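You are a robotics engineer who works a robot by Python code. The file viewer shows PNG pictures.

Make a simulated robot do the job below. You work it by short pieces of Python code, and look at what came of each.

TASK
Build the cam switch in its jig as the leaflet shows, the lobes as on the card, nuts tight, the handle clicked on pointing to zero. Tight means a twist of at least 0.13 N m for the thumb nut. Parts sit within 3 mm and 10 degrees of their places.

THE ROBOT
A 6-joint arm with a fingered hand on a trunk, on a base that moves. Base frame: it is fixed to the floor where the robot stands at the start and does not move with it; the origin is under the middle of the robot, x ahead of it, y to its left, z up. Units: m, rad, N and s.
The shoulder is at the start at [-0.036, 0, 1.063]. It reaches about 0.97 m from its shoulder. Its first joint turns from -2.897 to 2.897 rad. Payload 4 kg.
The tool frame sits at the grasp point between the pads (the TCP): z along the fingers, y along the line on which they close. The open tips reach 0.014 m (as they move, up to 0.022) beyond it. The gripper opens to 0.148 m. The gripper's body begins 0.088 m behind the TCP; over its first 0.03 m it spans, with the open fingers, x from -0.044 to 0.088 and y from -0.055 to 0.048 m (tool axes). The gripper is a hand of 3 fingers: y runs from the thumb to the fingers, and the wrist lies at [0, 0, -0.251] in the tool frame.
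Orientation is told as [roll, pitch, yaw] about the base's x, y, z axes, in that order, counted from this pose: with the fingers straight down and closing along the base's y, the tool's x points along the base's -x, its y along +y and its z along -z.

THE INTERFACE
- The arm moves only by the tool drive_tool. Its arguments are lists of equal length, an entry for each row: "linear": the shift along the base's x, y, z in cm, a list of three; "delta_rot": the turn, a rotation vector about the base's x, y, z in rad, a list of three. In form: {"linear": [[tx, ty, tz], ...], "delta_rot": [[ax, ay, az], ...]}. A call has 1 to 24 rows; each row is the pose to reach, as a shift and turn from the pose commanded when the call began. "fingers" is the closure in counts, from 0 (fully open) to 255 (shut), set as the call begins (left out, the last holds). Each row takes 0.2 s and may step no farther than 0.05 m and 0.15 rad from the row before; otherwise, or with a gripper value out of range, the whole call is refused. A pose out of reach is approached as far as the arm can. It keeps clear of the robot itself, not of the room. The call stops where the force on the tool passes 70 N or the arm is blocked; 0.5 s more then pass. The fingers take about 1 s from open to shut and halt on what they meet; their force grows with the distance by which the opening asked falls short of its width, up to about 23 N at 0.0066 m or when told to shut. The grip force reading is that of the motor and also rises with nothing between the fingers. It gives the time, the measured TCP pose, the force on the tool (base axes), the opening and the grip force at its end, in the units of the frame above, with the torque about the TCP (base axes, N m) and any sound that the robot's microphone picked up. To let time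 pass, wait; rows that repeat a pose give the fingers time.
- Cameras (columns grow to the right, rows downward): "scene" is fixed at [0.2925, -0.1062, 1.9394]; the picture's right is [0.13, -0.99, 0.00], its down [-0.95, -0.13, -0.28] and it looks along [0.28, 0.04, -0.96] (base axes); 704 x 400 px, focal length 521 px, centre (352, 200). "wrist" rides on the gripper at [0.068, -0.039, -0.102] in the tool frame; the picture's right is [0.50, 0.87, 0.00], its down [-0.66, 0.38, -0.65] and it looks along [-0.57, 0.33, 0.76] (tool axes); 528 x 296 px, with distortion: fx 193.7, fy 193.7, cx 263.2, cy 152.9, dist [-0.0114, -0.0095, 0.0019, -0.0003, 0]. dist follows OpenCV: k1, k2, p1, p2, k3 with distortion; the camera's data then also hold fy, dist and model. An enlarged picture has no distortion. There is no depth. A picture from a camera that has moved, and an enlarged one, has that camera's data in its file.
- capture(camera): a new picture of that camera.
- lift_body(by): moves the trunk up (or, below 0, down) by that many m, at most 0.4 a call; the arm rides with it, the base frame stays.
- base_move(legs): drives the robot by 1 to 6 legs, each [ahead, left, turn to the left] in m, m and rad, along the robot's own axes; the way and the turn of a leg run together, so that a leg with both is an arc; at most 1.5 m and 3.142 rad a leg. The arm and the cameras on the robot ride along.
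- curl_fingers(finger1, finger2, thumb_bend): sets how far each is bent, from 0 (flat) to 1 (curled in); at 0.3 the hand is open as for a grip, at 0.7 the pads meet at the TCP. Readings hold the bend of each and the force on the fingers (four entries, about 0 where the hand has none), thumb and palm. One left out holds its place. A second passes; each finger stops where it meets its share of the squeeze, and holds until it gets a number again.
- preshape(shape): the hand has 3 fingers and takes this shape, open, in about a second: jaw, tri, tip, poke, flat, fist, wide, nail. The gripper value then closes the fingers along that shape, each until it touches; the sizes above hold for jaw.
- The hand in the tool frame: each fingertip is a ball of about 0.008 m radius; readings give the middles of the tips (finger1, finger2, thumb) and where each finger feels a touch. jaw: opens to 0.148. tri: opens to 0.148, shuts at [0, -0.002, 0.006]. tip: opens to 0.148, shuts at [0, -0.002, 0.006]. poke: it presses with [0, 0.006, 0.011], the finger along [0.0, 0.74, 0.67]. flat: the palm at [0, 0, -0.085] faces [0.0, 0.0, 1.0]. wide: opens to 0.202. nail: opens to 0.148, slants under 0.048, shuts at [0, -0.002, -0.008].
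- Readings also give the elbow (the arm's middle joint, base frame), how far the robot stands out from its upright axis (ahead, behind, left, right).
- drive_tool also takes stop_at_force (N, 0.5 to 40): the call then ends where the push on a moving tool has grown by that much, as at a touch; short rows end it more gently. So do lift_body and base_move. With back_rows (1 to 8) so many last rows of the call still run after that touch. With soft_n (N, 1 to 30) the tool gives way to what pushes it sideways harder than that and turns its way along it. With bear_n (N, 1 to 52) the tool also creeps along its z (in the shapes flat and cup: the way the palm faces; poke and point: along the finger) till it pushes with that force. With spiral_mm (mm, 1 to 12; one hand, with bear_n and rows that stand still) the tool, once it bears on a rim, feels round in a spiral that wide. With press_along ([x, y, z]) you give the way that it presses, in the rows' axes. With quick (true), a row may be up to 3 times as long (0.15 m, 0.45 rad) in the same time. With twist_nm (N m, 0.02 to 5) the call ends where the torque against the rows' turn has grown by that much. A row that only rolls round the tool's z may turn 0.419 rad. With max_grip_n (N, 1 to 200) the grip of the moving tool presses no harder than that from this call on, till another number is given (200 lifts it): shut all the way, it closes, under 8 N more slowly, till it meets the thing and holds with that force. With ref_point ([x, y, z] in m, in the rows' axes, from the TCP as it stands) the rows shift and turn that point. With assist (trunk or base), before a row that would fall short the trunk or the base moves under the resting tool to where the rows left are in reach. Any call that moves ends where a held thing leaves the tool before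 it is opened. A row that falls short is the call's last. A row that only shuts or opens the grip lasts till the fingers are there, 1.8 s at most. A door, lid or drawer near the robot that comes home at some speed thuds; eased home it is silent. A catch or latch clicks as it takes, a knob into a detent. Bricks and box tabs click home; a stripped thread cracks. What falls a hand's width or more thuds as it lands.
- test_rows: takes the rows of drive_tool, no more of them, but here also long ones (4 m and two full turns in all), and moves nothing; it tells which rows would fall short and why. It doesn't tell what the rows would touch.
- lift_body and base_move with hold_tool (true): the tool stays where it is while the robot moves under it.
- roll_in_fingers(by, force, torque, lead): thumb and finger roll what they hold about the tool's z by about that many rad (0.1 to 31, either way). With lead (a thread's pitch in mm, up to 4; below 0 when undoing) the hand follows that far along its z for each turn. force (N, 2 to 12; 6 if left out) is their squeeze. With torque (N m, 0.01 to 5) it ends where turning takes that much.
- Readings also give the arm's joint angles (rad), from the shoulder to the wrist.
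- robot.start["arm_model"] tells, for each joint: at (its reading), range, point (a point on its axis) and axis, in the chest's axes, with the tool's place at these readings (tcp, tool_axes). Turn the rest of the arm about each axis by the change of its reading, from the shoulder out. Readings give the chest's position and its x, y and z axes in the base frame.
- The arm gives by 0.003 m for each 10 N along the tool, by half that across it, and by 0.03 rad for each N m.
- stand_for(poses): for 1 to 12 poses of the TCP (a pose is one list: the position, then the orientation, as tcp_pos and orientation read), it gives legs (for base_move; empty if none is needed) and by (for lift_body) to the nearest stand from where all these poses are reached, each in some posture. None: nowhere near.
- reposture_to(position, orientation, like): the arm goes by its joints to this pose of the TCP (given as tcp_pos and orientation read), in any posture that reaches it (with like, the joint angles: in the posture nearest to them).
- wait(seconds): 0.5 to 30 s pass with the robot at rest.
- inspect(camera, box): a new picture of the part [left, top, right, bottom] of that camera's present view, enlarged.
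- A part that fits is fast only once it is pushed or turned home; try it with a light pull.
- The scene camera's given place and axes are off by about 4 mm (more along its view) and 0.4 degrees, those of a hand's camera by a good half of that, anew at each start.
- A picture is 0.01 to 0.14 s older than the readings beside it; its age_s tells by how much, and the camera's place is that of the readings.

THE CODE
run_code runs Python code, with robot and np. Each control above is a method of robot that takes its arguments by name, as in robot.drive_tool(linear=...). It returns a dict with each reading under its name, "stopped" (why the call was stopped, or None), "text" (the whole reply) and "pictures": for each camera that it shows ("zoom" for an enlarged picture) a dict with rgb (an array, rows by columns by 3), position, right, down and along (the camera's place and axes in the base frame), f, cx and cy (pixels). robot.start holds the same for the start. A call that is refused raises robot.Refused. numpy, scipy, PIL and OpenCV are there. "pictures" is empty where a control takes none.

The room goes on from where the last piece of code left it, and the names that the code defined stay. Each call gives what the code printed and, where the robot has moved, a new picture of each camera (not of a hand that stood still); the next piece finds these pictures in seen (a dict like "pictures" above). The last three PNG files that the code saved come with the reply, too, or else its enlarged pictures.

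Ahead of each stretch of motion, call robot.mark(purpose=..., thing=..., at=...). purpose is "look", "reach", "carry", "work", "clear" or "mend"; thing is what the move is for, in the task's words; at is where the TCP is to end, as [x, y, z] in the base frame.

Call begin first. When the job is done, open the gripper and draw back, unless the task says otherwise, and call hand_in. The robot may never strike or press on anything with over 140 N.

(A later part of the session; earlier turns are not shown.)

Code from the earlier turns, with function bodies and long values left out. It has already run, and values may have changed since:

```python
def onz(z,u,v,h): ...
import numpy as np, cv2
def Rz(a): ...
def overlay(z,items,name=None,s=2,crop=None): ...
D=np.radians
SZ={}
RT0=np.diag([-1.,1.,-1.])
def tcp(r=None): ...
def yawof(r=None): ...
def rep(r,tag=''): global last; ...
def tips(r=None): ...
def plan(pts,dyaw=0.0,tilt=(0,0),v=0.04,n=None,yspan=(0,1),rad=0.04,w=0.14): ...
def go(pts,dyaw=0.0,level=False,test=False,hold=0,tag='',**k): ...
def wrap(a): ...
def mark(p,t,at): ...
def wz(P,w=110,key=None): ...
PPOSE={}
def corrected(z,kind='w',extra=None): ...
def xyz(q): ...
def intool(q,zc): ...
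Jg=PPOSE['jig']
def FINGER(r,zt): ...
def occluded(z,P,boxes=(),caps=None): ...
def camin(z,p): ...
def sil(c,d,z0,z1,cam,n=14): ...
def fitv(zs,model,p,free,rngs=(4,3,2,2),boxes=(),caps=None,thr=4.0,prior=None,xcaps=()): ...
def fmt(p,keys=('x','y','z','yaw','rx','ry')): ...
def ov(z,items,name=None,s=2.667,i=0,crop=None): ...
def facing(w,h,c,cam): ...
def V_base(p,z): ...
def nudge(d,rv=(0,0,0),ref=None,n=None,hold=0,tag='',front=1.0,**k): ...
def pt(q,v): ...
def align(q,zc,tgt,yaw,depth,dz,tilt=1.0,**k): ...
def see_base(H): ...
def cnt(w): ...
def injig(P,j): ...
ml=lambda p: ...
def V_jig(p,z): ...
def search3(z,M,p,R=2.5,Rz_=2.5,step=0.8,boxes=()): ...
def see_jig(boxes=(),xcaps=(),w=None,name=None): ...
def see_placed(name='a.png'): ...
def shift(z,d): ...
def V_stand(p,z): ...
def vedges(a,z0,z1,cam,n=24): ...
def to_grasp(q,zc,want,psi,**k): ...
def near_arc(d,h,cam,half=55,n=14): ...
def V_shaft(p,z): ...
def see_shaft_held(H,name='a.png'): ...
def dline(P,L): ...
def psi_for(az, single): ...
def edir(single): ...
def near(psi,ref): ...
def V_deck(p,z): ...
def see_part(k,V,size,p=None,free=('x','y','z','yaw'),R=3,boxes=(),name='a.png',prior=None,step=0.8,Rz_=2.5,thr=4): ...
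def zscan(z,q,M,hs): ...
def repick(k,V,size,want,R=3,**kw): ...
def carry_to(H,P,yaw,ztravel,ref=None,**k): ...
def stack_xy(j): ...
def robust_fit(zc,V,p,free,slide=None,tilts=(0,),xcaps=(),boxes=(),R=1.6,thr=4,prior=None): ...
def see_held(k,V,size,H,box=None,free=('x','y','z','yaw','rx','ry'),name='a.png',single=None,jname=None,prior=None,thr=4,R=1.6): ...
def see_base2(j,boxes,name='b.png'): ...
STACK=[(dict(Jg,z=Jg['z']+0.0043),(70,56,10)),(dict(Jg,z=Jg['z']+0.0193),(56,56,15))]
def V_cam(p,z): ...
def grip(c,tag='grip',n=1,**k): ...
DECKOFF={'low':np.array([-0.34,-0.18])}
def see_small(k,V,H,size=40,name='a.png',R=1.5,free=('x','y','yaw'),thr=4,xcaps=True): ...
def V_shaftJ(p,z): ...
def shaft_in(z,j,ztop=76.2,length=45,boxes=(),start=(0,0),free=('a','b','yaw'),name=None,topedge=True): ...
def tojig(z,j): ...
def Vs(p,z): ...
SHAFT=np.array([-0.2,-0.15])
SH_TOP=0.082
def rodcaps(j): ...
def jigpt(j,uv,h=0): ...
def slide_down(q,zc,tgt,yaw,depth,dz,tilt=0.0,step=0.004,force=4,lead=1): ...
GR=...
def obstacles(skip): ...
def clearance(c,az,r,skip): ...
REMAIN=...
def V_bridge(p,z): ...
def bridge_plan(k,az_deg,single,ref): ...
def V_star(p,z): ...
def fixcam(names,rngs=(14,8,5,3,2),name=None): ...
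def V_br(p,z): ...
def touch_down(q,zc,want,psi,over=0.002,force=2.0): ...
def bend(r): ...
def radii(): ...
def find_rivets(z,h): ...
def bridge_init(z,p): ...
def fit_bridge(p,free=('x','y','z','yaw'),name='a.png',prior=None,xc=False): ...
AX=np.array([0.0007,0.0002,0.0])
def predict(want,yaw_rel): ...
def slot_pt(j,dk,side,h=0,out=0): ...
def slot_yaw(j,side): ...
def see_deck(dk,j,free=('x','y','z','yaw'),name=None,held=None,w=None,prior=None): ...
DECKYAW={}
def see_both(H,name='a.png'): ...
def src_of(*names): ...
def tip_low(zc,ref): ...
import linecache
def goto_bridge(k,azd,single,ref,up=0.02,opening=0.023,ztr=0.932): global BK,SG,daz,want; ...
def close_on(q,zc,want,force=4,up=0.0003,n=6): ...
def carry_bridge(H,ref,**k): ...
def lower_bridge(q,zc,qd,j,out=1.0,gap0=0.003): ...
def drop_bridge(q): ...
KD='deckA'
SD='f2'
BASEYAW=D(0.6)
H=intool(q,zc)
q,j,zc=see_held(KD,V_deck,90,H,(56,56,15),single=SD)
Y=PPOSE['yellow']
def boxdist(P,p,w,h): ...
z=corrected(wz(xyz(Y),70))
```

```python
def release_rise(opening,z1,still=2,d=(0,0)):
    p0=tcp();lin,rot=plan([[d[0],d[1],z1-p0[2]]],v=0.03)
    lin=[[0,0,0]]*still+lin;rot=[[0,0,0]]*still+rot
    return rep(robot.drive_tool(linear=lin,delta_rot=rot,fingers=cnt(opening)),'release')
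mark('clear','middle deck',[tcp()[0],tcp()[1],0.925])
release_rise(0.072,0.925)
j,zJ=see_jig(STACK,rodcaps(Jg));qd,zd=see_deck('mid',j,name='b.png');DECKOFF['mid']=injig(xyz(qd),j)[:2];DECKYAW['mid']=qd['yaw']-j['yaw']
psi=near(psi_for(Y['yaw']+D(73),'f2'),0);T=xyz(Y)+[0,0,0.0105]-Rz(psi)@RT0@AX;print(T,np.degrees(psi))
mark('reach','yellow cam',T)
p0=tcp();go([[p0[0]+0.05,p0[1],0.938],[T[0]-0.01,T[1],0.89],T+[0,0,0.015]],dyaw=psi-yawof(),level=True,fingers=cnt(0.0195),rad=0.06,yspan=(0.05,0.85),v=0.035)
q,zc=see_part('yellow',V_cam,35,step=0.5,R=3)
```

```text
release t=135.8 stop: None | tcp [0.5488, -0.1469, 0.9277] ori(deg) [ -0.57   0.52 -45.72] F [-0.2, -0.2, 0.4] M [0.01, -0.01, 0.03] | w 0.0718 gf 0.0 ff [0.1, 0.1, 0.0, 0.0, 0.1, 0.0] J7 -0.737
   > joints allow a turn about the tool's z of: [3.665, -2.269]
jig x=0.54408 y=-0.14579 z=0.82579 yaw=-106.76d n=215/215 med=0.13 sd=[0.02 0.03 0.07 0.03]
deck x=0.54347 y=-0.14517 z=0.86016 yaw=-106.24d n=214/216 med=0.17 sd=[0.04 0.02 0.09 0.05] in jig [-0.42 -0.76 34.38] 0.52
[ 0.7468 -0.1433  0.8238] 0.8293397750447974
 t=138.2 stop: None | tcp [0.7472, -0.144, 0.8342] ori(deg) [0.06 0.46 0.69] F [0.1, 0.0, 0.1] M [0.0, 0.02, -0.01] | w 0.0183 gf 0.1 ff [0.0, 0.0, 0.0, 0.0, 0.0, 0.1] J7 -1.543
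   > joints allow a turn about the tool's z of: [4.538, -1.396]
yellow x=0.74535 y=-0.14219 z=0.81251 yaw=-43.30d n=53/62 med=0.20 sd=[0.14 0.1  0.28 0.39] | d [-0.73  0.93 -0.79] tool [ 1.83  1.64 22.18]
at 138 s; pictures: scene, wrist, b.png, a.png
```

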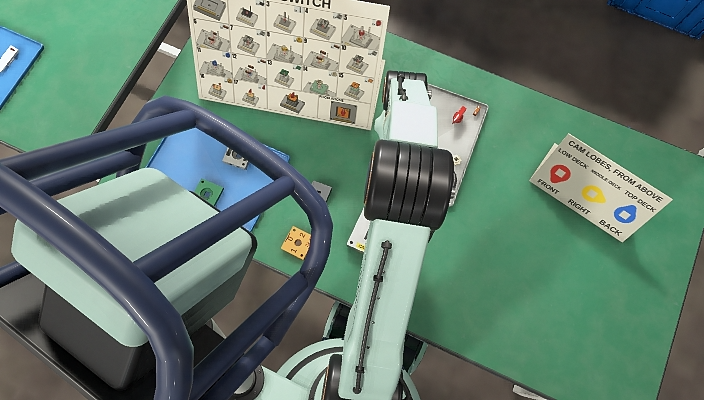

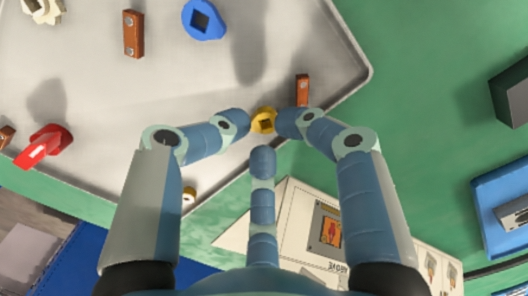

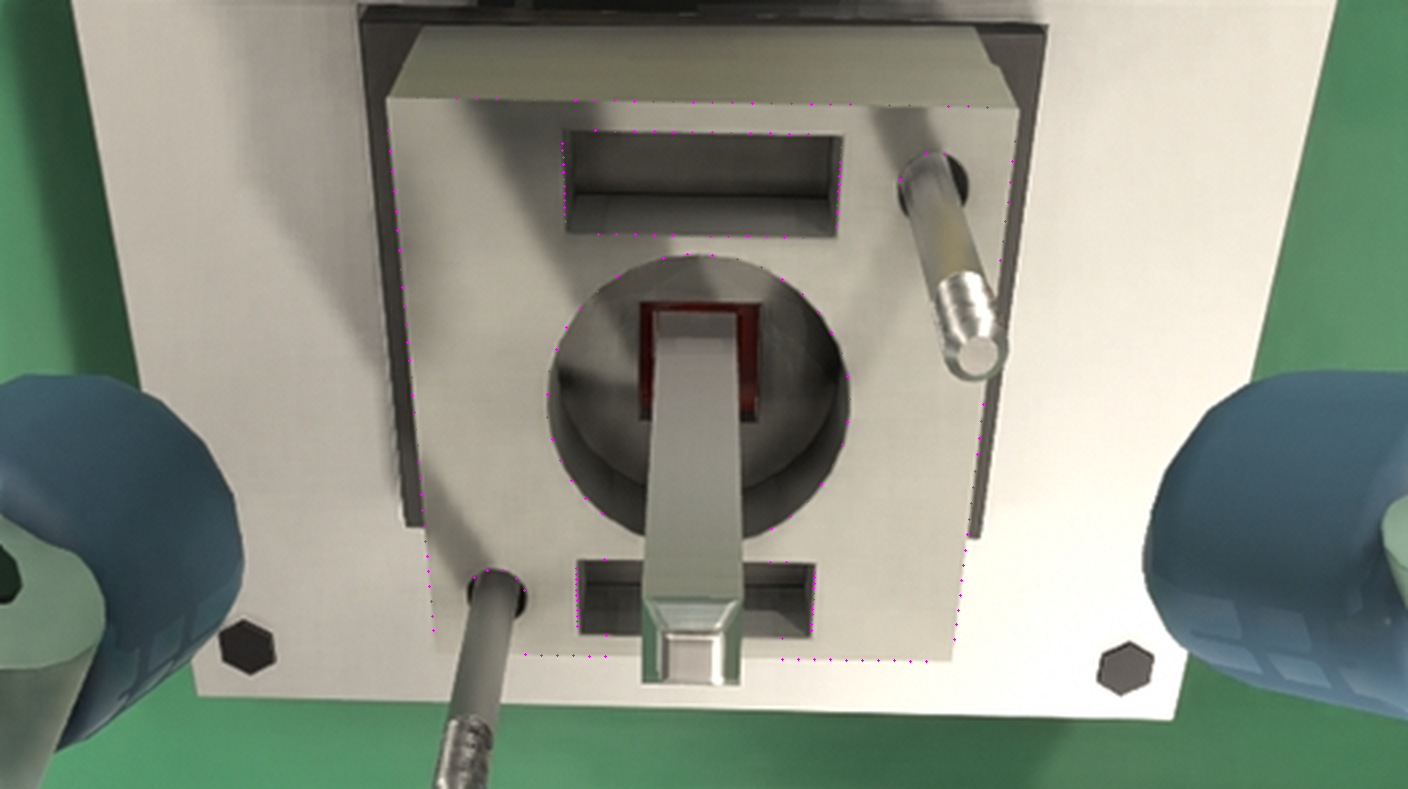

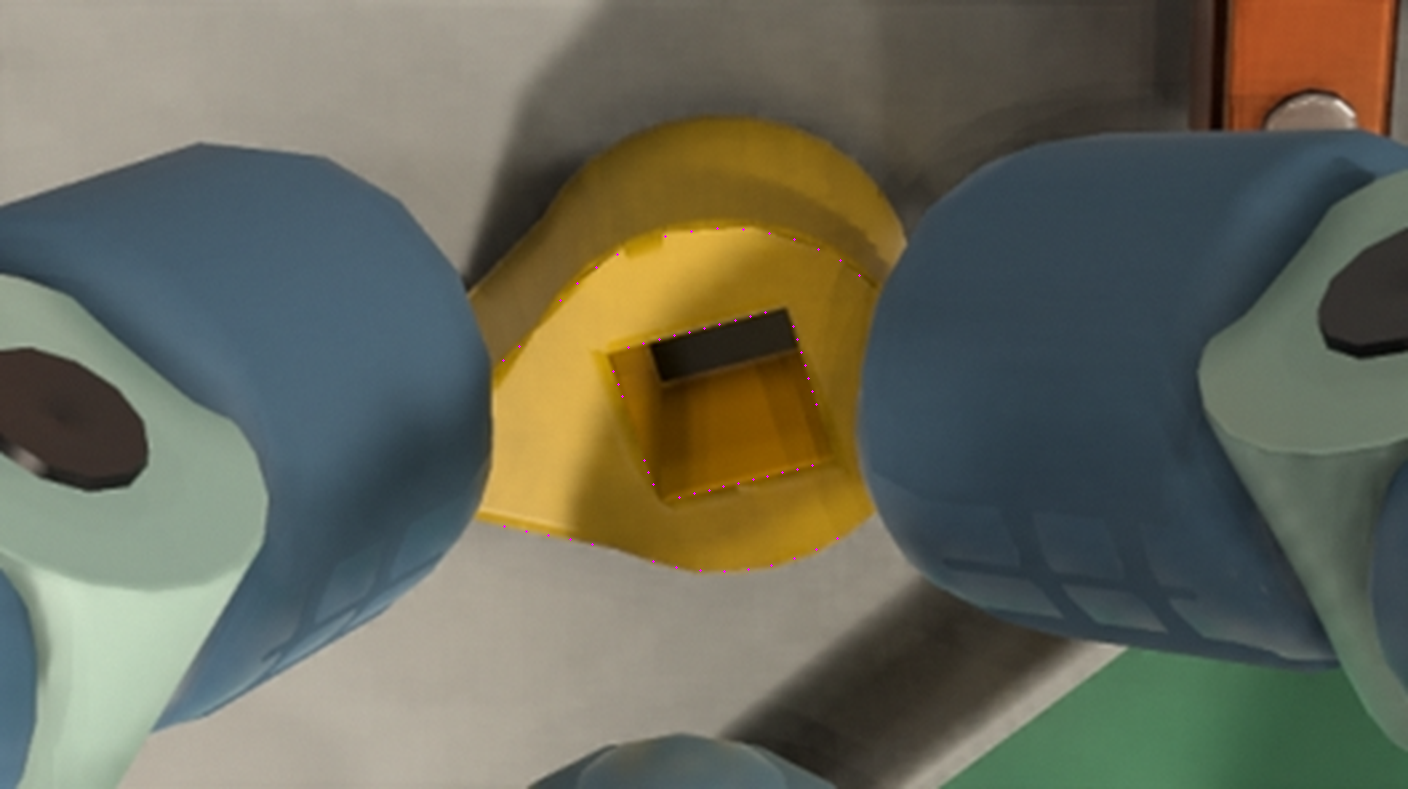

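```python
qb,_=see_part('blue',V_cam,35,step=0.5,R=3,name=None);q4,_=fit_bridge(PPOSE['br4'],name=None)
print(tips(),radii())
want=np.array([0,0,0.0107])
to_grasp(q,zc,want,near(psi_for(q['yaw']+D(73),'f2'),0),n=4,front=0.4,stop_at_force=2.0)
PPOSE['yellow']['yaw']=q['yaw']
q,zc=repick('yellow',V_cam,35,want,R=2,step=0.4);print(tips(),radii())
```

```text
blue x=0.70751 y=-0.20675 z=0.81352 yaw=93.49d n=69/88 med=0.37 sd=[0.05 0.04 0.17 0.33] | d [-1.55  0.3   0.26] tool [ 40.38 -62.5   21.42]
bridge x=0.73478 y=-0.23905 z=0.81204 yaw=-170.11d n=83/84 med=0.24 sd=[0.06 0.05 0.13 0.11] | tool [ 13.46 -95.1   22.62] toward single -35.89 along -89.09
[[ 15.3   9.1   6. ]
 [-15.3   9.    5.4]
 [ -0.1 -17.6   6.5]] [17.8 17.8 17.6]
nudge mm [ -1.34   1.45 -11.46] deg [-0.07 -0.49 -0.93]
 t=139.4 stop: None | tcp [0.7464, -0.1427, 0.824] ori(deg) [ 0.06 -0.11 -0.4 ] F [-0.2, 0.1, 0.4] M [-0.03, 0.0, -0.04] | w 0.0183 gf 0.1 ff [0.0, 0.1, 0.1, 0.0, 0.0, 0.0] J7 -1.522
   > joints allow a turn about the tool's z of: [4.538, -1.396]
yellow x=0.74591 y=-0.14328 z=0.81450 yaw=-42.84d n=63/71 med=0.29 sd=[0.17 0.1  0.29 0.37] | d [-0.82 -0.18 -0.3 ] tool [ 1.52  0.01 11.  ]
[[ 15.3   9.1   6. ]
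 [-15.3   9.    5.4]
 [ -0.1 -17.6   6.5]] [17.8 17.8 17.6]
at 139 s; pictures: scene, wrist, a.png
```

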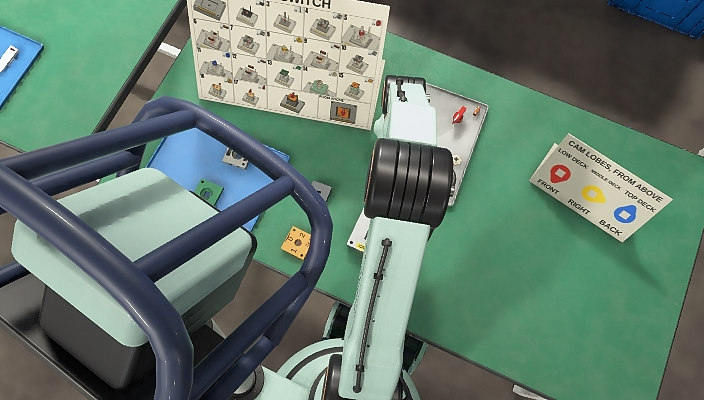

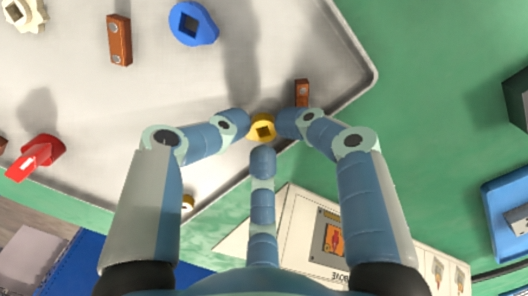

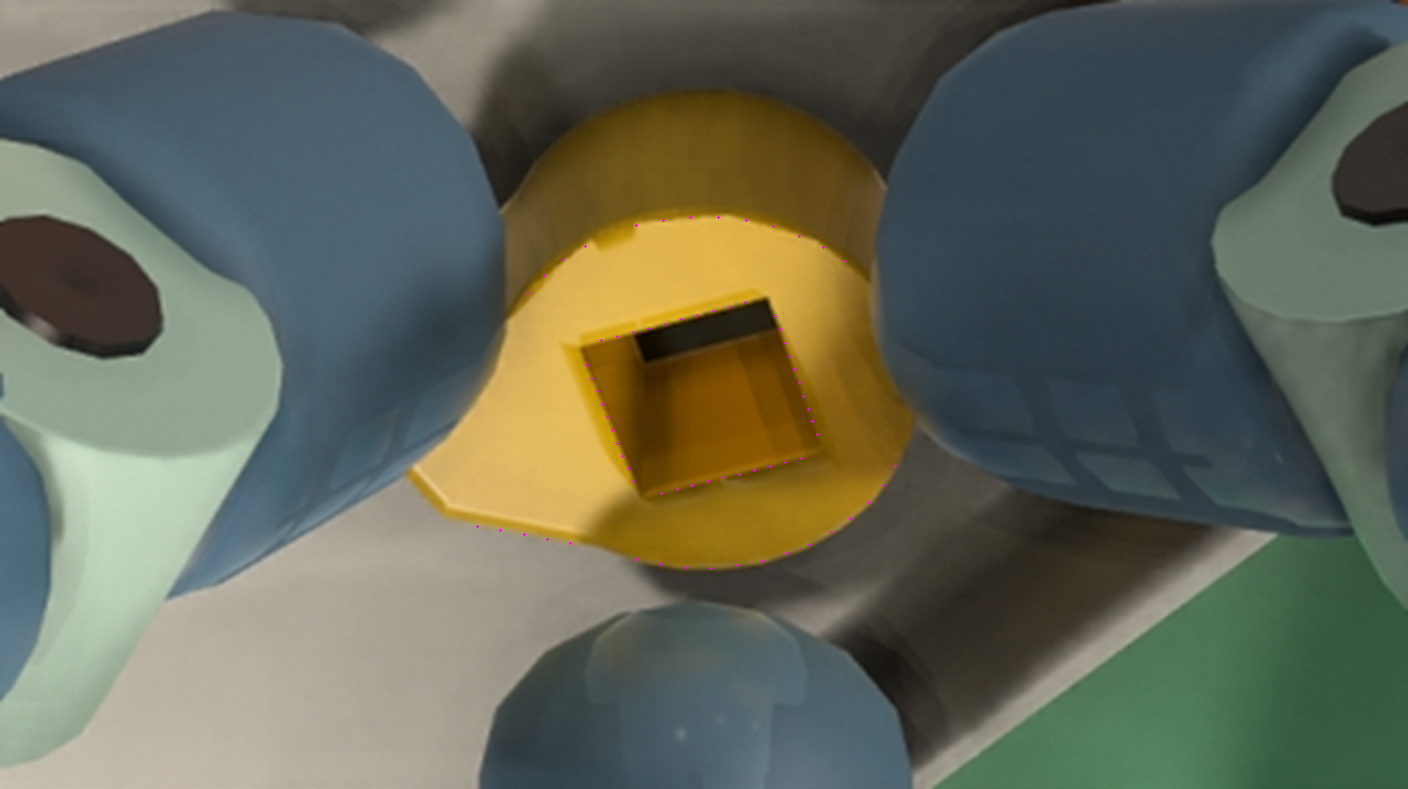

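```python
H=intool(q,zc)
d=np.array([np.cos(D(-50)),np.sin(D(-50)),0])*0.013;mark('work','yellow cam',tcp()+d)
lin=[[0,0,-0.04]]*3+[[float(d[0]*100*s),float(d[1]*100*s),-0.04] for s in(0.2,0.5,0.8,1)]
rep(robot.drive_tool(linear=lin,delta_rot=[[0,0,0]]*len(lin),fingers=cnt(0.010),max_grip_n=3));print(tips(),radii())
q,zc=see_small('yellow',V_cam,H,xcaps=False,free=('x','y','z','yaw'))
q1,_=fit_bridge(PPOSE['br1'],name='b.png');print((xyz(q)-xyz(q1))*1000)
```

```text
t=141.5 stop: None | tcp [0.7538, -0.1515, 0.8254] ori(deg) [-0.06 -0.11 -0.4 ] F [-0.1, 1.3, 5.1] M [-0.03, 0.02, 0.0] | w 0.0119 gf 2.8 ff [2.9, 2.0, 0.1, 0.0, 3.3, 0.0] J7 -1.541
   > touch: [[0.0081, 0.003, 0.0115], [-0.0079, 0.0038, 0.0125], [-0.0001, -0.01, 0.0119]]
   > joints allow a turn about the tool's z of: [4.538, -1.396]
[[  9.8   4.6   4.9]
 [ -9.    4.9   4.3]
 [  0.3 -10.7   4.4]] [10.8 10.2 10.7]
yellow x=0.75325 y=-0.15381 z=0.81575 yaw=-45.44d rx=-0.01d ry=0.05d n=13/13 med=0.14 sd=[0.33 0.29 0.66 1.16] tool [ 1.12 -1.61 10.78]
bridge x=0.71362 y=-0.13248 z=0.81200 yaw=-144.22d n=68/88 med=0.30 sd=[0.03 0.07 0.13 0.14] | tool [40.9  19.43 14.55] toward single 45.13 along -3.63
[ 39.6224 -21.3285   3.746 ]
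at 141 s; pictures: scene, wrist, a.png, b.png
```

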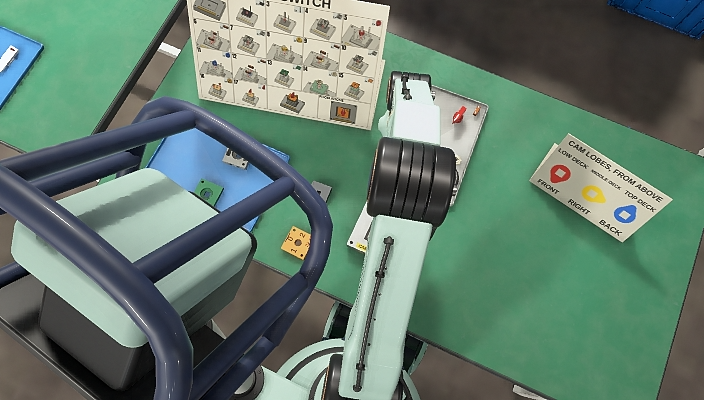

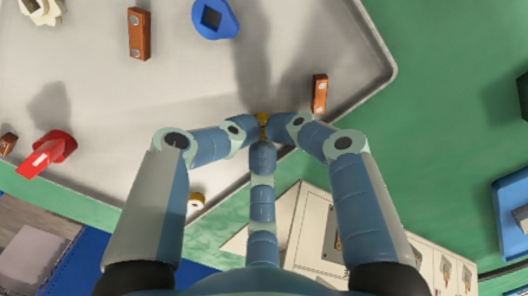

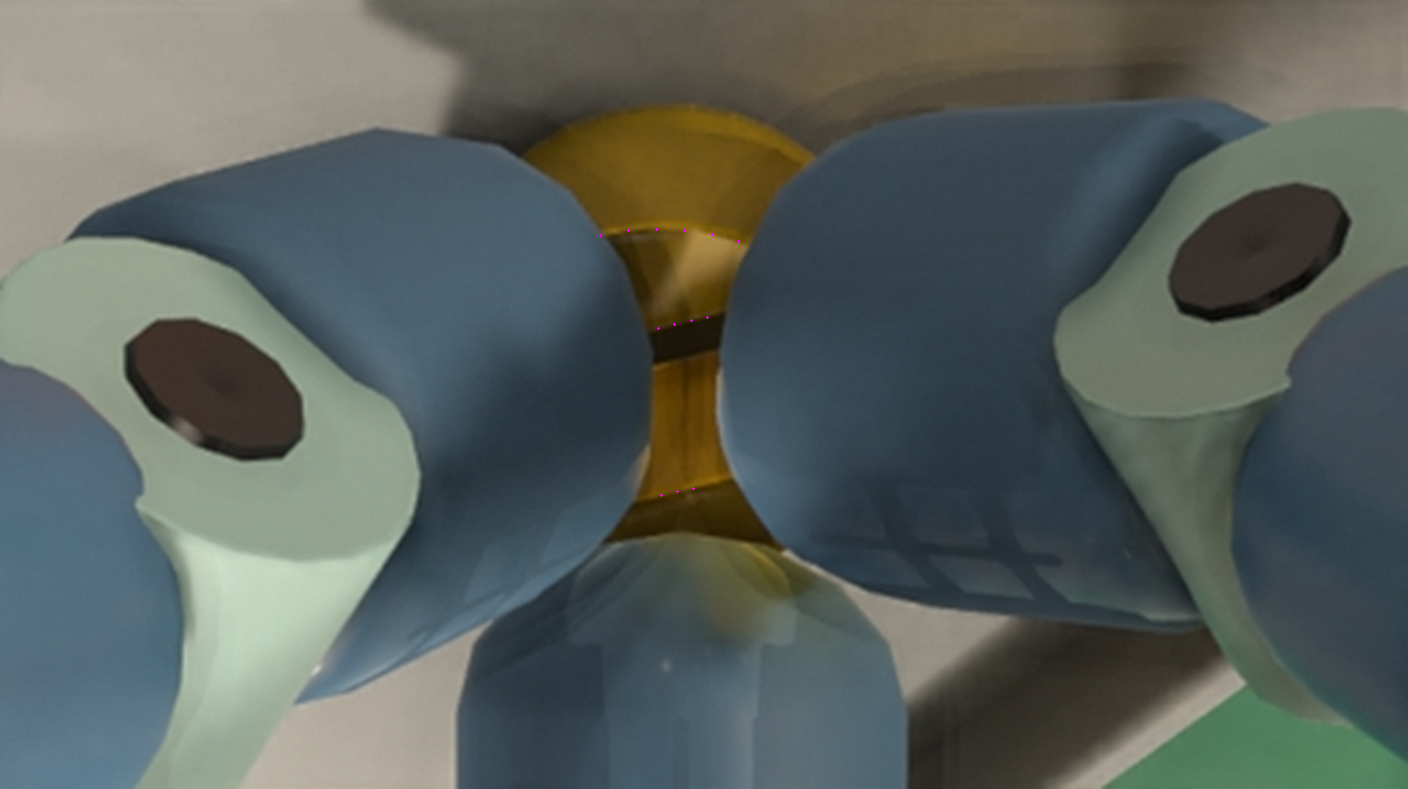

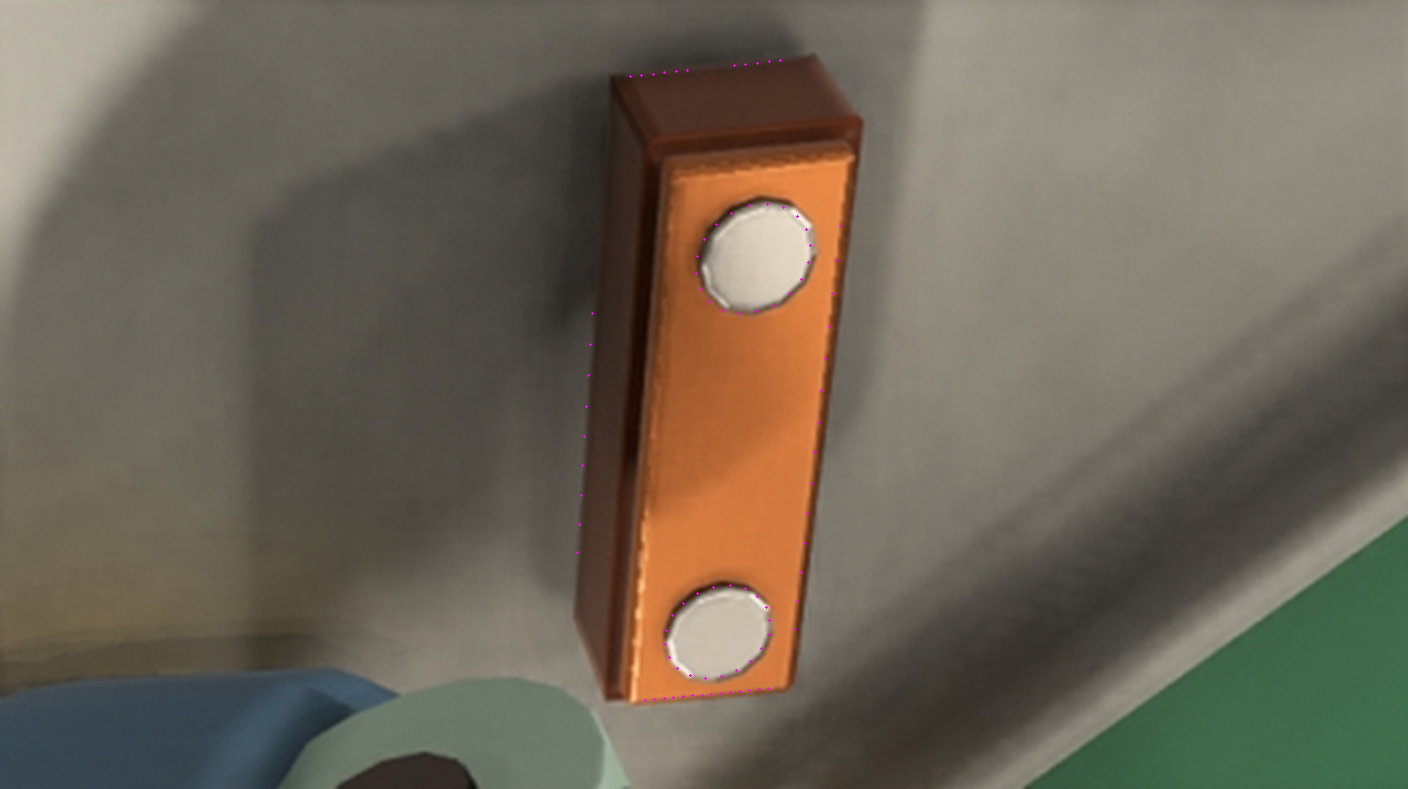

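```python
H=intool(q,zc);mark('reach','yellow cam',tcp()-[0,0,0.007])
grip(cnt(0.028),n=1);print(tips(),radii())
q,zc=see_small('yellow',V_cam,H,xcaps=False,free=('x','y','z','yaw'),R=2.1)
q1,_=fit_bridge(PPOSE['br1'],name=None);az=q['yaw']+D(np.array([73,193,313]))
print([round(boxdist(xyz(q)[:2]+0.022*np.array([np.cos(a),np.sin(a)]),q1,24,8)-8,1) for a in az],[round(dline(xyz(q)[:2]+0.022*np.array([np.cos(a),np.sin(a)]),GR['left'])-10,1) for a in az])
```

```text
grip t=142.9 stop: None | tcp [0.7537, -0.1518, 0.8253] ori(deg) [ 0.06 -0.11 -0.4 ] F [-0.8, 0.3, -1.1] M [-0.01, 0.02, -0.01] | w 0.029 gf 0.0 ff [0.0, 0.1, 0.0, 0.0, 0.2, 0.0] J7 -1.543
   > mean force: [0.16, 0.19, 1.04]
   > joints allow a turn about the tool's z of: [4.538, -1.396]
[[ 18.7  11.2   5.5]
 [-18.5  11.    4.8]
 [  0.  -23.1   5.9]] [21.8 21.5 23.1]
yellow x=0.75371 y=-0.15541 z=0.81451 yaw=-41.44d rx=0.02d ry=0.03d n=71/85 med=0.29 sd=[0.12 0.07 0.2  0.4 ] tool [ 0.58 -2.9  11.96]
bridge x=0.71058 y=-0.13180 z=0.81047 yaw=-157.71d n=13/21 med=0.47 sd=[0.1  0.2  0.38 0.3 ] | tool [43.86 20.42 16.02] toward single 48.19 along -4.25
[np.float64(42.9), np.float64(9.9), np.float64(47.9)] [np.float64(9.0), np.float64(19.3), np.float64(45.9)]
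at 143 s; pictures: scene, wrist, a.png
```

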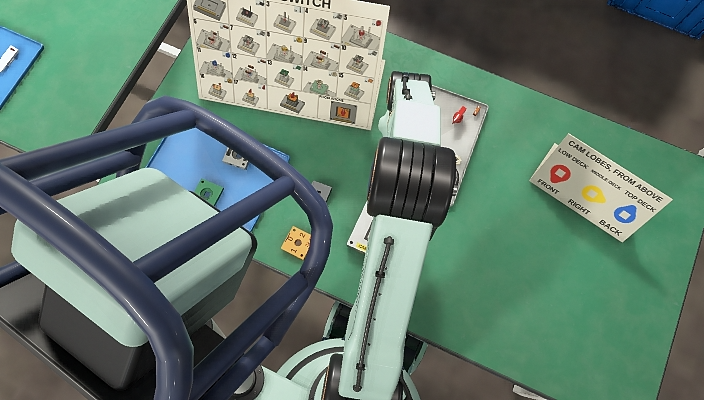

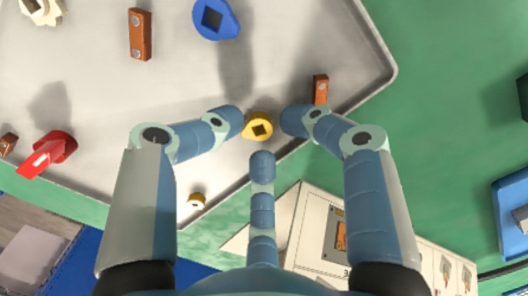

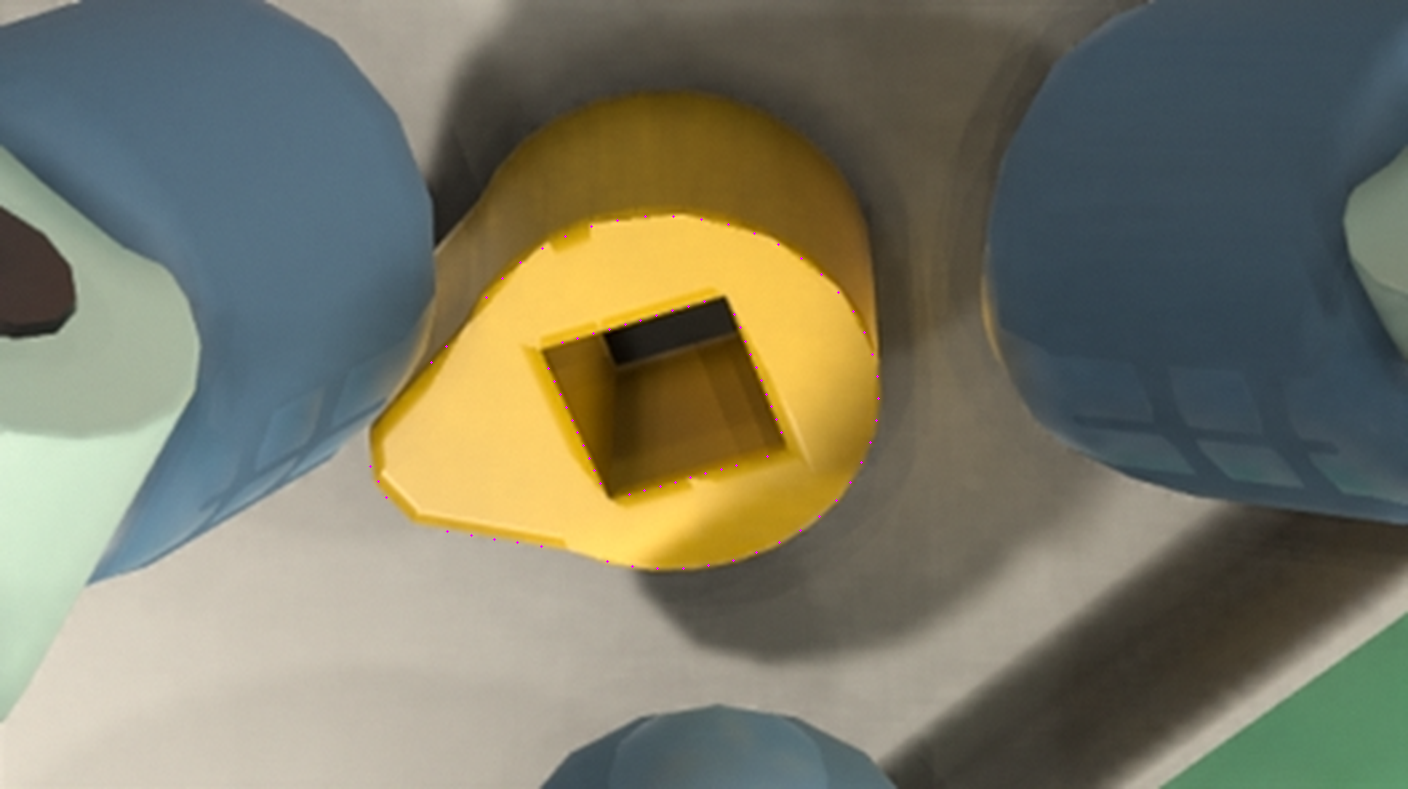

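```python
want=np.array([0,0,0.0048]);PPOSE['yellow'].update(x=q['x'],y=q['y'],yaw=q['yaw'])
to_grasp(q,zc,want,near(psi_for(q['yaw']+D(73),'f2'),0),n=3,front=0.4)
q,zc=repick('yellow',V_cam,35,want,R=2,step=0.4,name=None)
H=close_on(q,zc,want,force=8,up=0,n=4)
q,zc=see_small('yellow',V_cam,H,xcaps=False)
```

```text
nudge mm [ 0.11 -3.06 -7.17] deg [0.   0.   1.95]
 t=143.7 stop: None | tcp [0.7555, -0.1536, 0.8189] ori(deg) [ 0.06 -0.11  1.78] F [-0.4, 0.1, 3.7] M [0.0, 0.06, -0.01] | w 0.0282 gf 0.0 ff [2.1, 0.0, 0.0, 0.0, 1.2, 0.1] J7 -1.59
   > touch: [[0.017, 0.0102, 0.0142], -, [0.001, -0.0234, 0.0148]]
   > joints allow a turn about the tool's z of: [4.538, -1.396]
yellow x=0.75501 y=-0.15491 z=0.81273 yaw=-41.09d n=76/89 med=0.33 sd=[0.11 0.07 0.18 0.36] | d [-0.81  0.08  0.11] tool [1.51 0.31 4.69]
shift [-0.8125  0.0844  0.    ]
grip t=145.0 stop: None | tcp [0.7538, -0.1559, 0.8187] ori(deg) [ 0.06 -0.11  1.78] F [-0.1, -0.5, 1.5] M [-0.04, 0.02, 0.02] | w 0.0166 gf 8.2 ff [7.4, 7.1, 0.0, 0.1, 8.5, 0.0] J7 -1.588
   > mean force: [0.06, -0.1, 2.82]
   > touch: [[0.0076, 0.0046, 0.0052], [-0.0088, 0.0052, 0.0051], [0.0001, -0.0095, 0.0066]]
   > joints allow a turn about the tool's z of: [4.538, -1.396]
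[[ 12.6   6.5   4.7]
 [-13.8   7.6   5. ]
 [ -0.4 -14.7   5.1]] [14.2 15.8 14.7]
yellow x=0.75571 y=-0.15488 z=0.81361 yaw=-39.59d rx=-0.07d ry=0.15d n=40/52 med=0.13 sd=[0.02 0.02 0.29] tool [0.13 0.94 4.69]
at 145 s; pictures: scene, wrist, a.png
```

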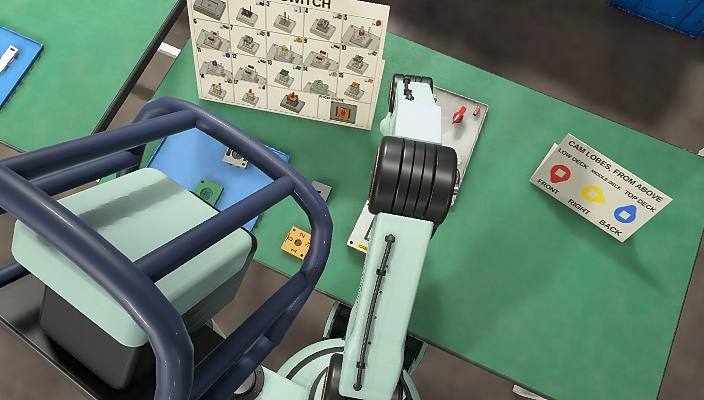

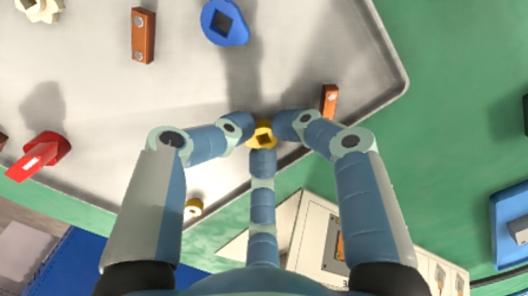

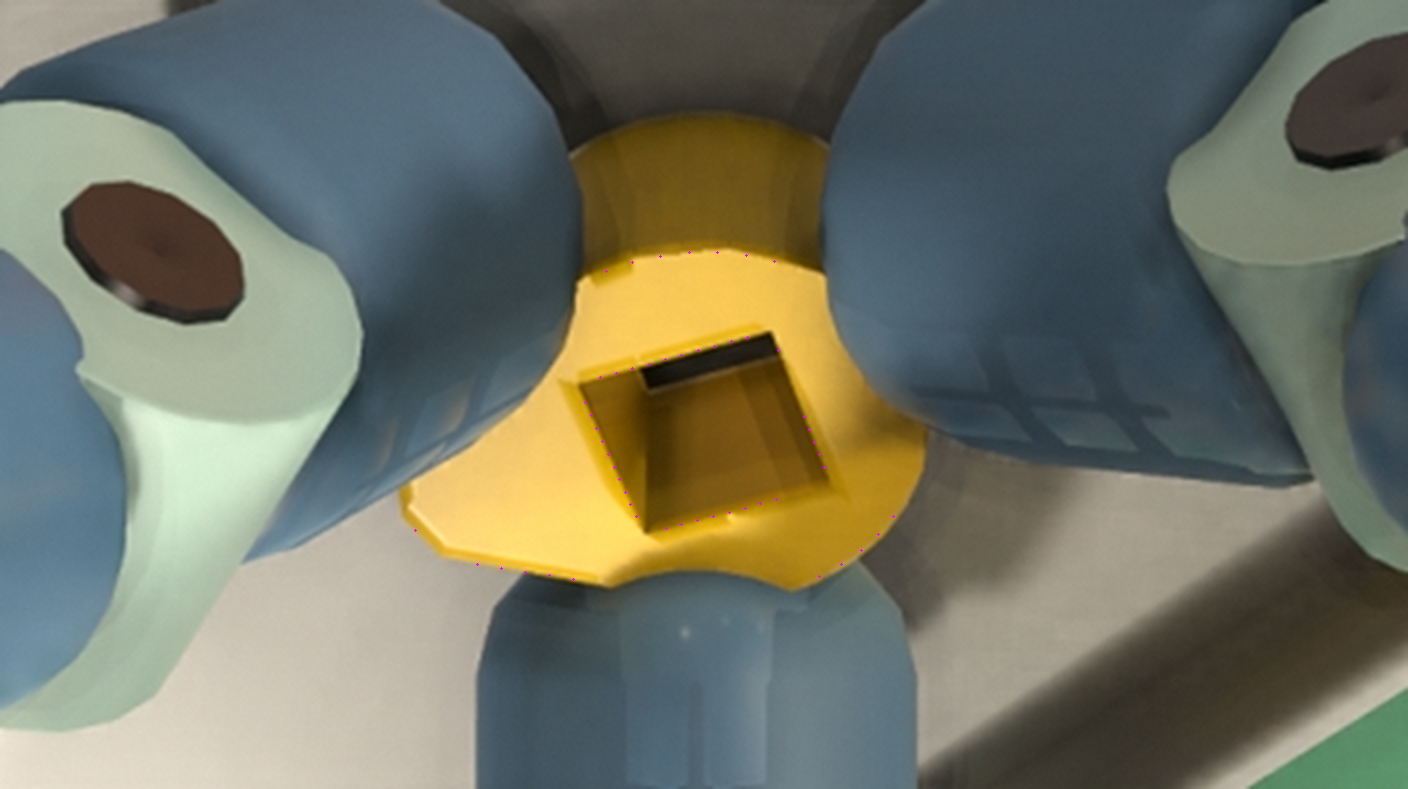

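```python
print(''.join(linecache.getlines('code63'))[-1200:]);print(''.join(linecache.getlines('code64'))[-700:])
H=intool(q,zc);c=jigpt(Jg,SHAFT)
mark('carry','yellow cam',[c[0],c[1],Jg['z']+0.049])
carry_to(H,[c[0],c[1],Jg['z']+0.0995],Jg['yaw'],0.938,rad=0.05)
q,zc=see_small('yellow',V_cam,H)
j,zJ=see_jig(STACK,rodcaps(Jg));print('in jig',injig(xyz(q),j),np.degrees(wrap(q['yaw']-j['yaw'])));print(tips())
zs_=corrected(wz(jigpt(j,SHAFT,62),88));sh=shaft_in(zs_,j,length=38,boxes=[(q,(22,20,11))],name='b.png')
```

```text
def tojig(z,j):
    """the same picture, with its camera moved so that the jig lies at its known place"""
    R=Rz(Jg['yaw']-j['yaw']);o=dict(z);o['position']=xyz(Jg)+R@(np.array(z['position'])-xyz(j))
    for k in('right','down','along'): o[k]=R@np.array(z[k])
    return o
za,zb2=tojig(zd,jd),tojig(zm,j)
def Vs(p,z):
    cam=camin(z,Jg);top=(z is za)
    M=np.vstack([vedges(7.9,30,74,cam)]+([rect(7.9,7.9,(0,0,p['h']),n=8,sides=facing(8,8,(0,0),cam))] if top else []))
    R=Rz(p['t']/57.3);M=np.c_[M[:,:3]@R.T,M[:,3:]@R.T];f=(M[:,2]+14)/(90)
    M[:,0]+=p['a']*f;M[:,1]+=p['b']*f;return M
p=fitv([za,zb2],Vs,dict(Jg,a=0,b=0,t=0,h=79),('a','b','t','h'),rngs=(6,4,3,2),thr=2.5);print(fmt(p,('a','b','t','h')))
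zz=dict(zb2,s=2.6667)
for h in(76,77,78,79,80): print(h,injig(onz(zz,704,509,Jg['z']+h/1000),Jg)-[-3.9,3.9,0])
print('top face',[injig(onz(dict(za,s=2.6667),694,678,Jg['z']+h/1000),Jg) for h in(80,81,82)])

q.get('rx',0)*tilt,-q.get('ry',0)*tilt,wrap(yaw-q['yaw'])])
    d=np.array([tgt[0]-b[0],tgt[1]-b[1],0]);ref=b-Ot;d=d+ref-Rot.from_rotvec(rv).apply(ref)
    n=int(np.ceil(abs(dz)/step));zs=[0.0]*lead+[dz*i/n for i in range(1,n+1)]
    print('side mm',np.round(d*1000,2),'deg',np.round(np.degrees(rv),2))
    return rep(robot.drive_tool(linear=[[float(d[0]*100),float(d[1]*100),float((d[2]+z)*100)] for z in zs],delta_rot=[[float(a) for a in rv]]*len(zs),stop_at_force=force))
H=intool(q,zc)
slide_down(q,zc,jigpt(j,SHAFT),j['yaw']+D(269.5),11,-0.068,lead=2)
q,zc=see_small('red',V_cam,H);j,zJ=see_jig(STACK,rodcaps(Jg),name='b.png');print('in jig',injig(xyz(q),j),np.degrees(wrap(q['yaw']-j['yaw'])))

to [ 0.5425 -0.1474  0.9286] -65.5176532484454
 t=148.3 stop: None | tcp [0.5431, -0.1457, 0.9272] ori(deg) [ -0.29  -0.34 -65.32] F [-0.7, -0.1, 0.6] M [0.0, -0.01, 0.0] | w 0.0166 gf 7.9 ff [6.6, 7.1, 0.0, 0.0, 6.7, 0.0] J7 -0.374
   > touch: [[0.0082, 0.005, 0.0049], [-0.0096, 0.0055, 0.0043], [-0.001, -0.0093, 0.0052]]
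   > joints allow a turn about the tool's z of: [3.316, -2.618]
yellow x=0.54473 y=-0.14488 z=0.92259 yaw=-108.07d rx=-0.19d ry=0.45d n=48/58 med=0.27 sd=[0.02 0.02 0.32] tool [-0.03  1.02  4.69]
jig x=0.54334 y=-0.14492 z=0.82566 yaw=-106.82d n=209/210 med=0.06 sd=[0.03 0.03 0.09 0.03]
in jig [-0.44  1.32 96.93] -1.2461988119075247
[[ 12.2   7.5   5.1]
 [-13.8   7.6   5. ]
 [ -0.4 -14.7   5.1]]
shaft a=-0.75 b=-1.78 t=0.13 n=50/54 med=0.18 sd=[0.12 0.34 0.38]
at 148 s; pictures: scene, wrist, a.png, b.png
```

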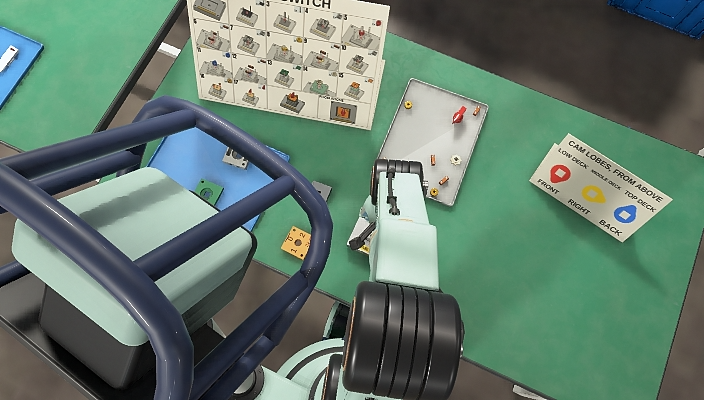

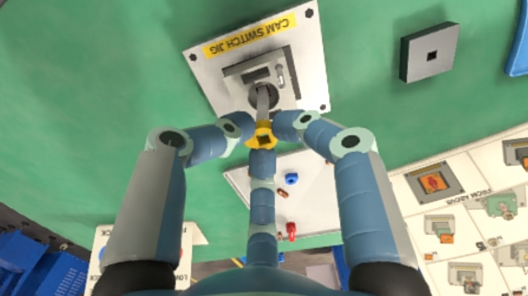

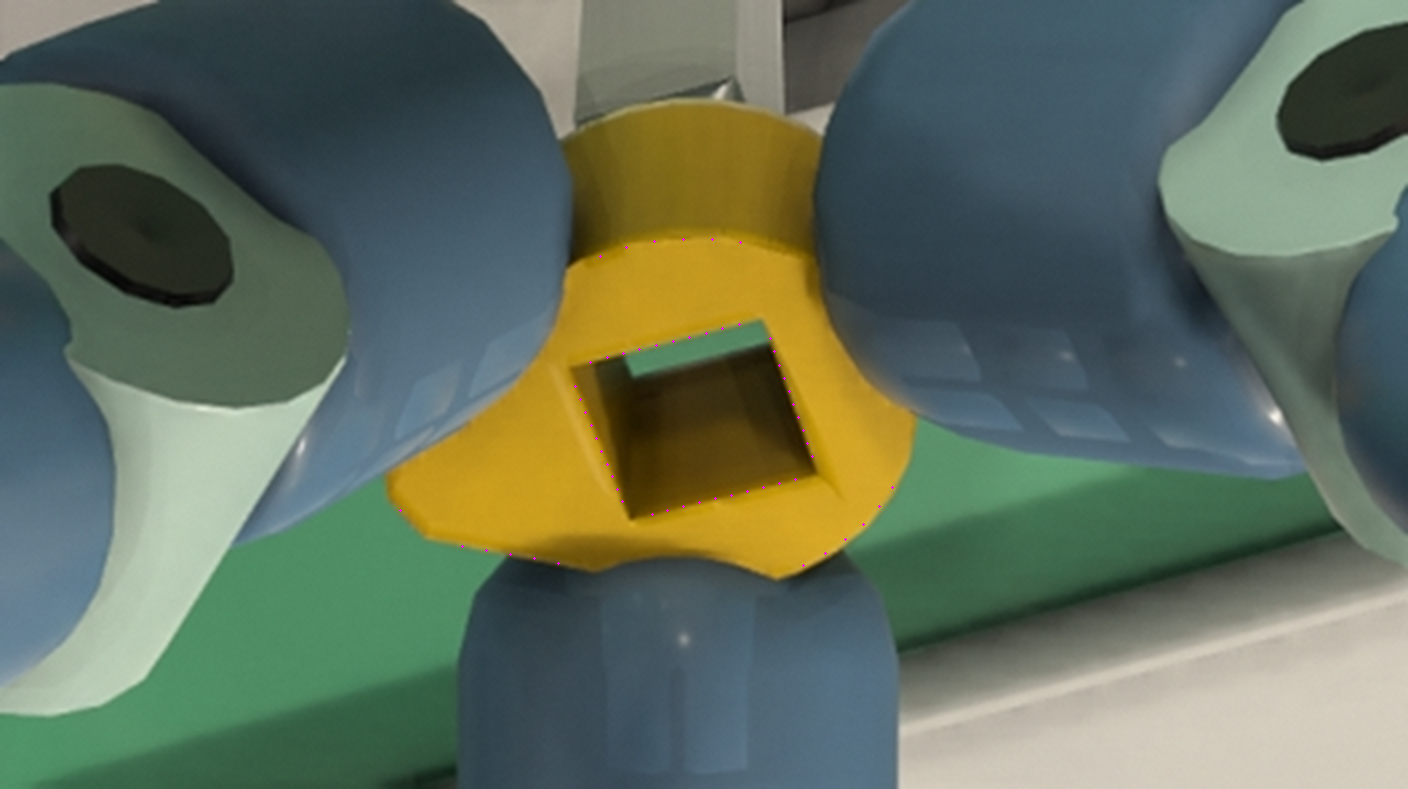

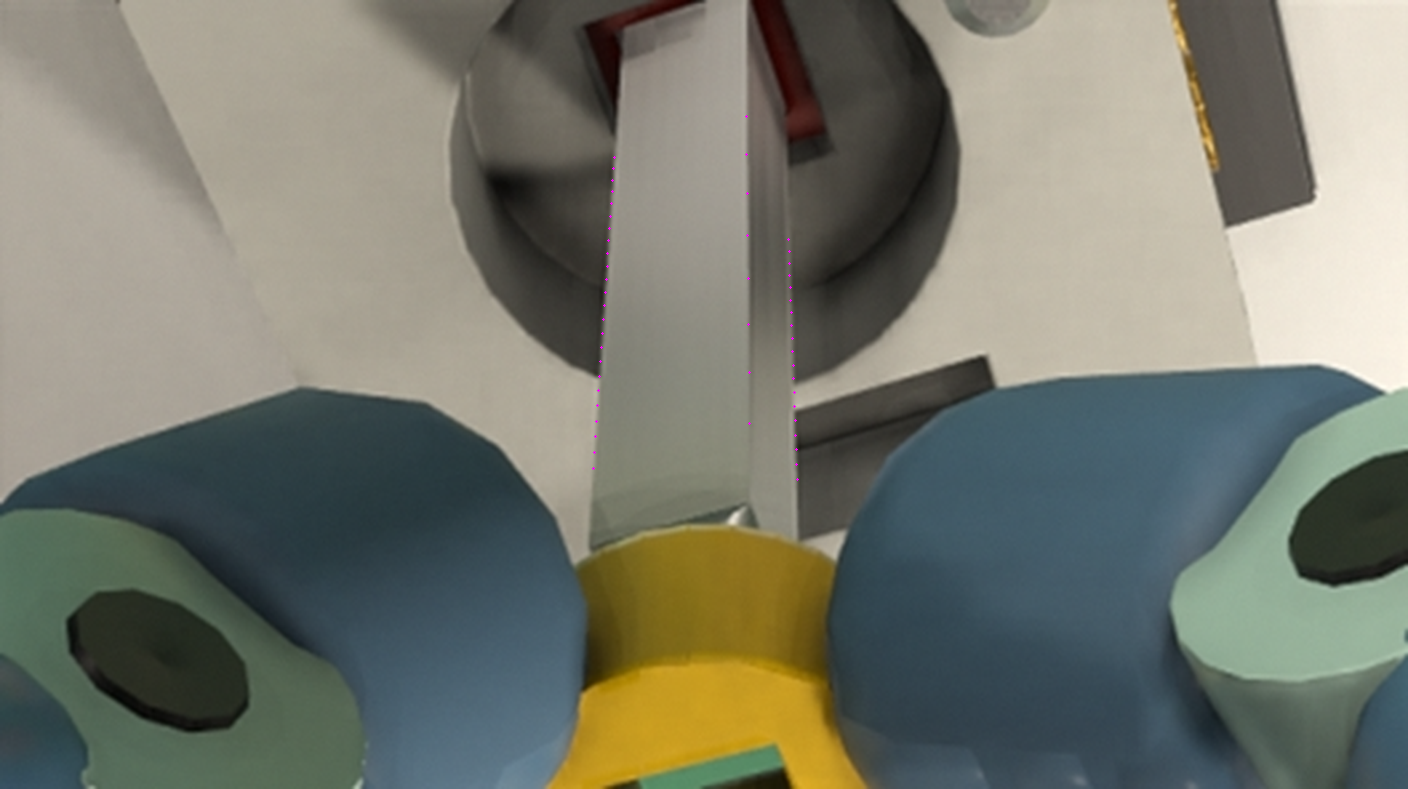

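```python
zz=dict(zs_,s=2.6667)
for h in(77,78,79,80): print(h,injig(onz(zz,748,503,j['z']+h/1000),j)-[-3.95,-3.95,0],injig(onz(zz,590,549,j['z']+h/1000),j)-[3.95,-3.95,0])
print(SH_TOP)
```

```text
77 [ 0.22  0.8  77.  ] [ 0.27  0.86 77.  ]
78 [ 0.05  0.23 78.  ] [ 0.03  0.29 78.  ]
79 [-0.13 -0.33 79.  ] [-0.21 -0.28 79.  ]
80 [-0.31 -0.9  80.  ] [-0.45 -0.84 80.  ]
0.082
at 148 s; pictures: none, as the robot has not moved
```

```python
H=intool(q,zc);SHAFT=np.array([-0.25,-0.3])
slide_down(q,zc,jigpt(j,SHAFT),j['yaw'],11,-0.053,lead=2)
q,zc=see_small('yellow',V_cam,H);j,zJ=see_jig(STACK,rodcaps(Jg),name='b.png');print('in jig',injig(xyz(q),j),np.degrees(wrap(q['yaw']-j['yaw'])))
```

```text
side mm [-1.51  0.3  -0.  ] deg [ 0.   -0.    1.25]
 t=151.8 stop: None | tcp [0.5419, -0.1464, 0.8752] ori(deg) [ -0.29  -0.17 -64.34] F [-0.4, -0.1, 0.5] M [0.01, 0.01, 0.0] | w 0.0166 gf 8.7 ff [6.5, 6.8, 0.1, 0.0, 6.9, 0.0] J7 -0.367
   > touch: [[0.0084, 0.004, 0.0049], [-0.0084, 0.0049, 0.0044], [-0.0014, -0.0097, 0.0061]]
   > joints allow a turn about the tool's z of: [3.316, -2.618]
yellow x=0.54427 y=-0.14687 z=0.87139 yaw=-106.14d rx=-0.29d ry=0.50d n=11/14 med=0.22 sd=[0.04 0.05 0.55] tool [0.03 1.07 4.69]
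jig x=0.54397 y=-0.14696 z=0.82689 yaw=-106.78d n=199/199 med=0.09 sd=[0.03 0.03 0.08 0.04]
in jig [-0.18  0.27 44.49] 0.6435933148448834
at 152 s; pictures: scene, wrist, a.png, b.png
```

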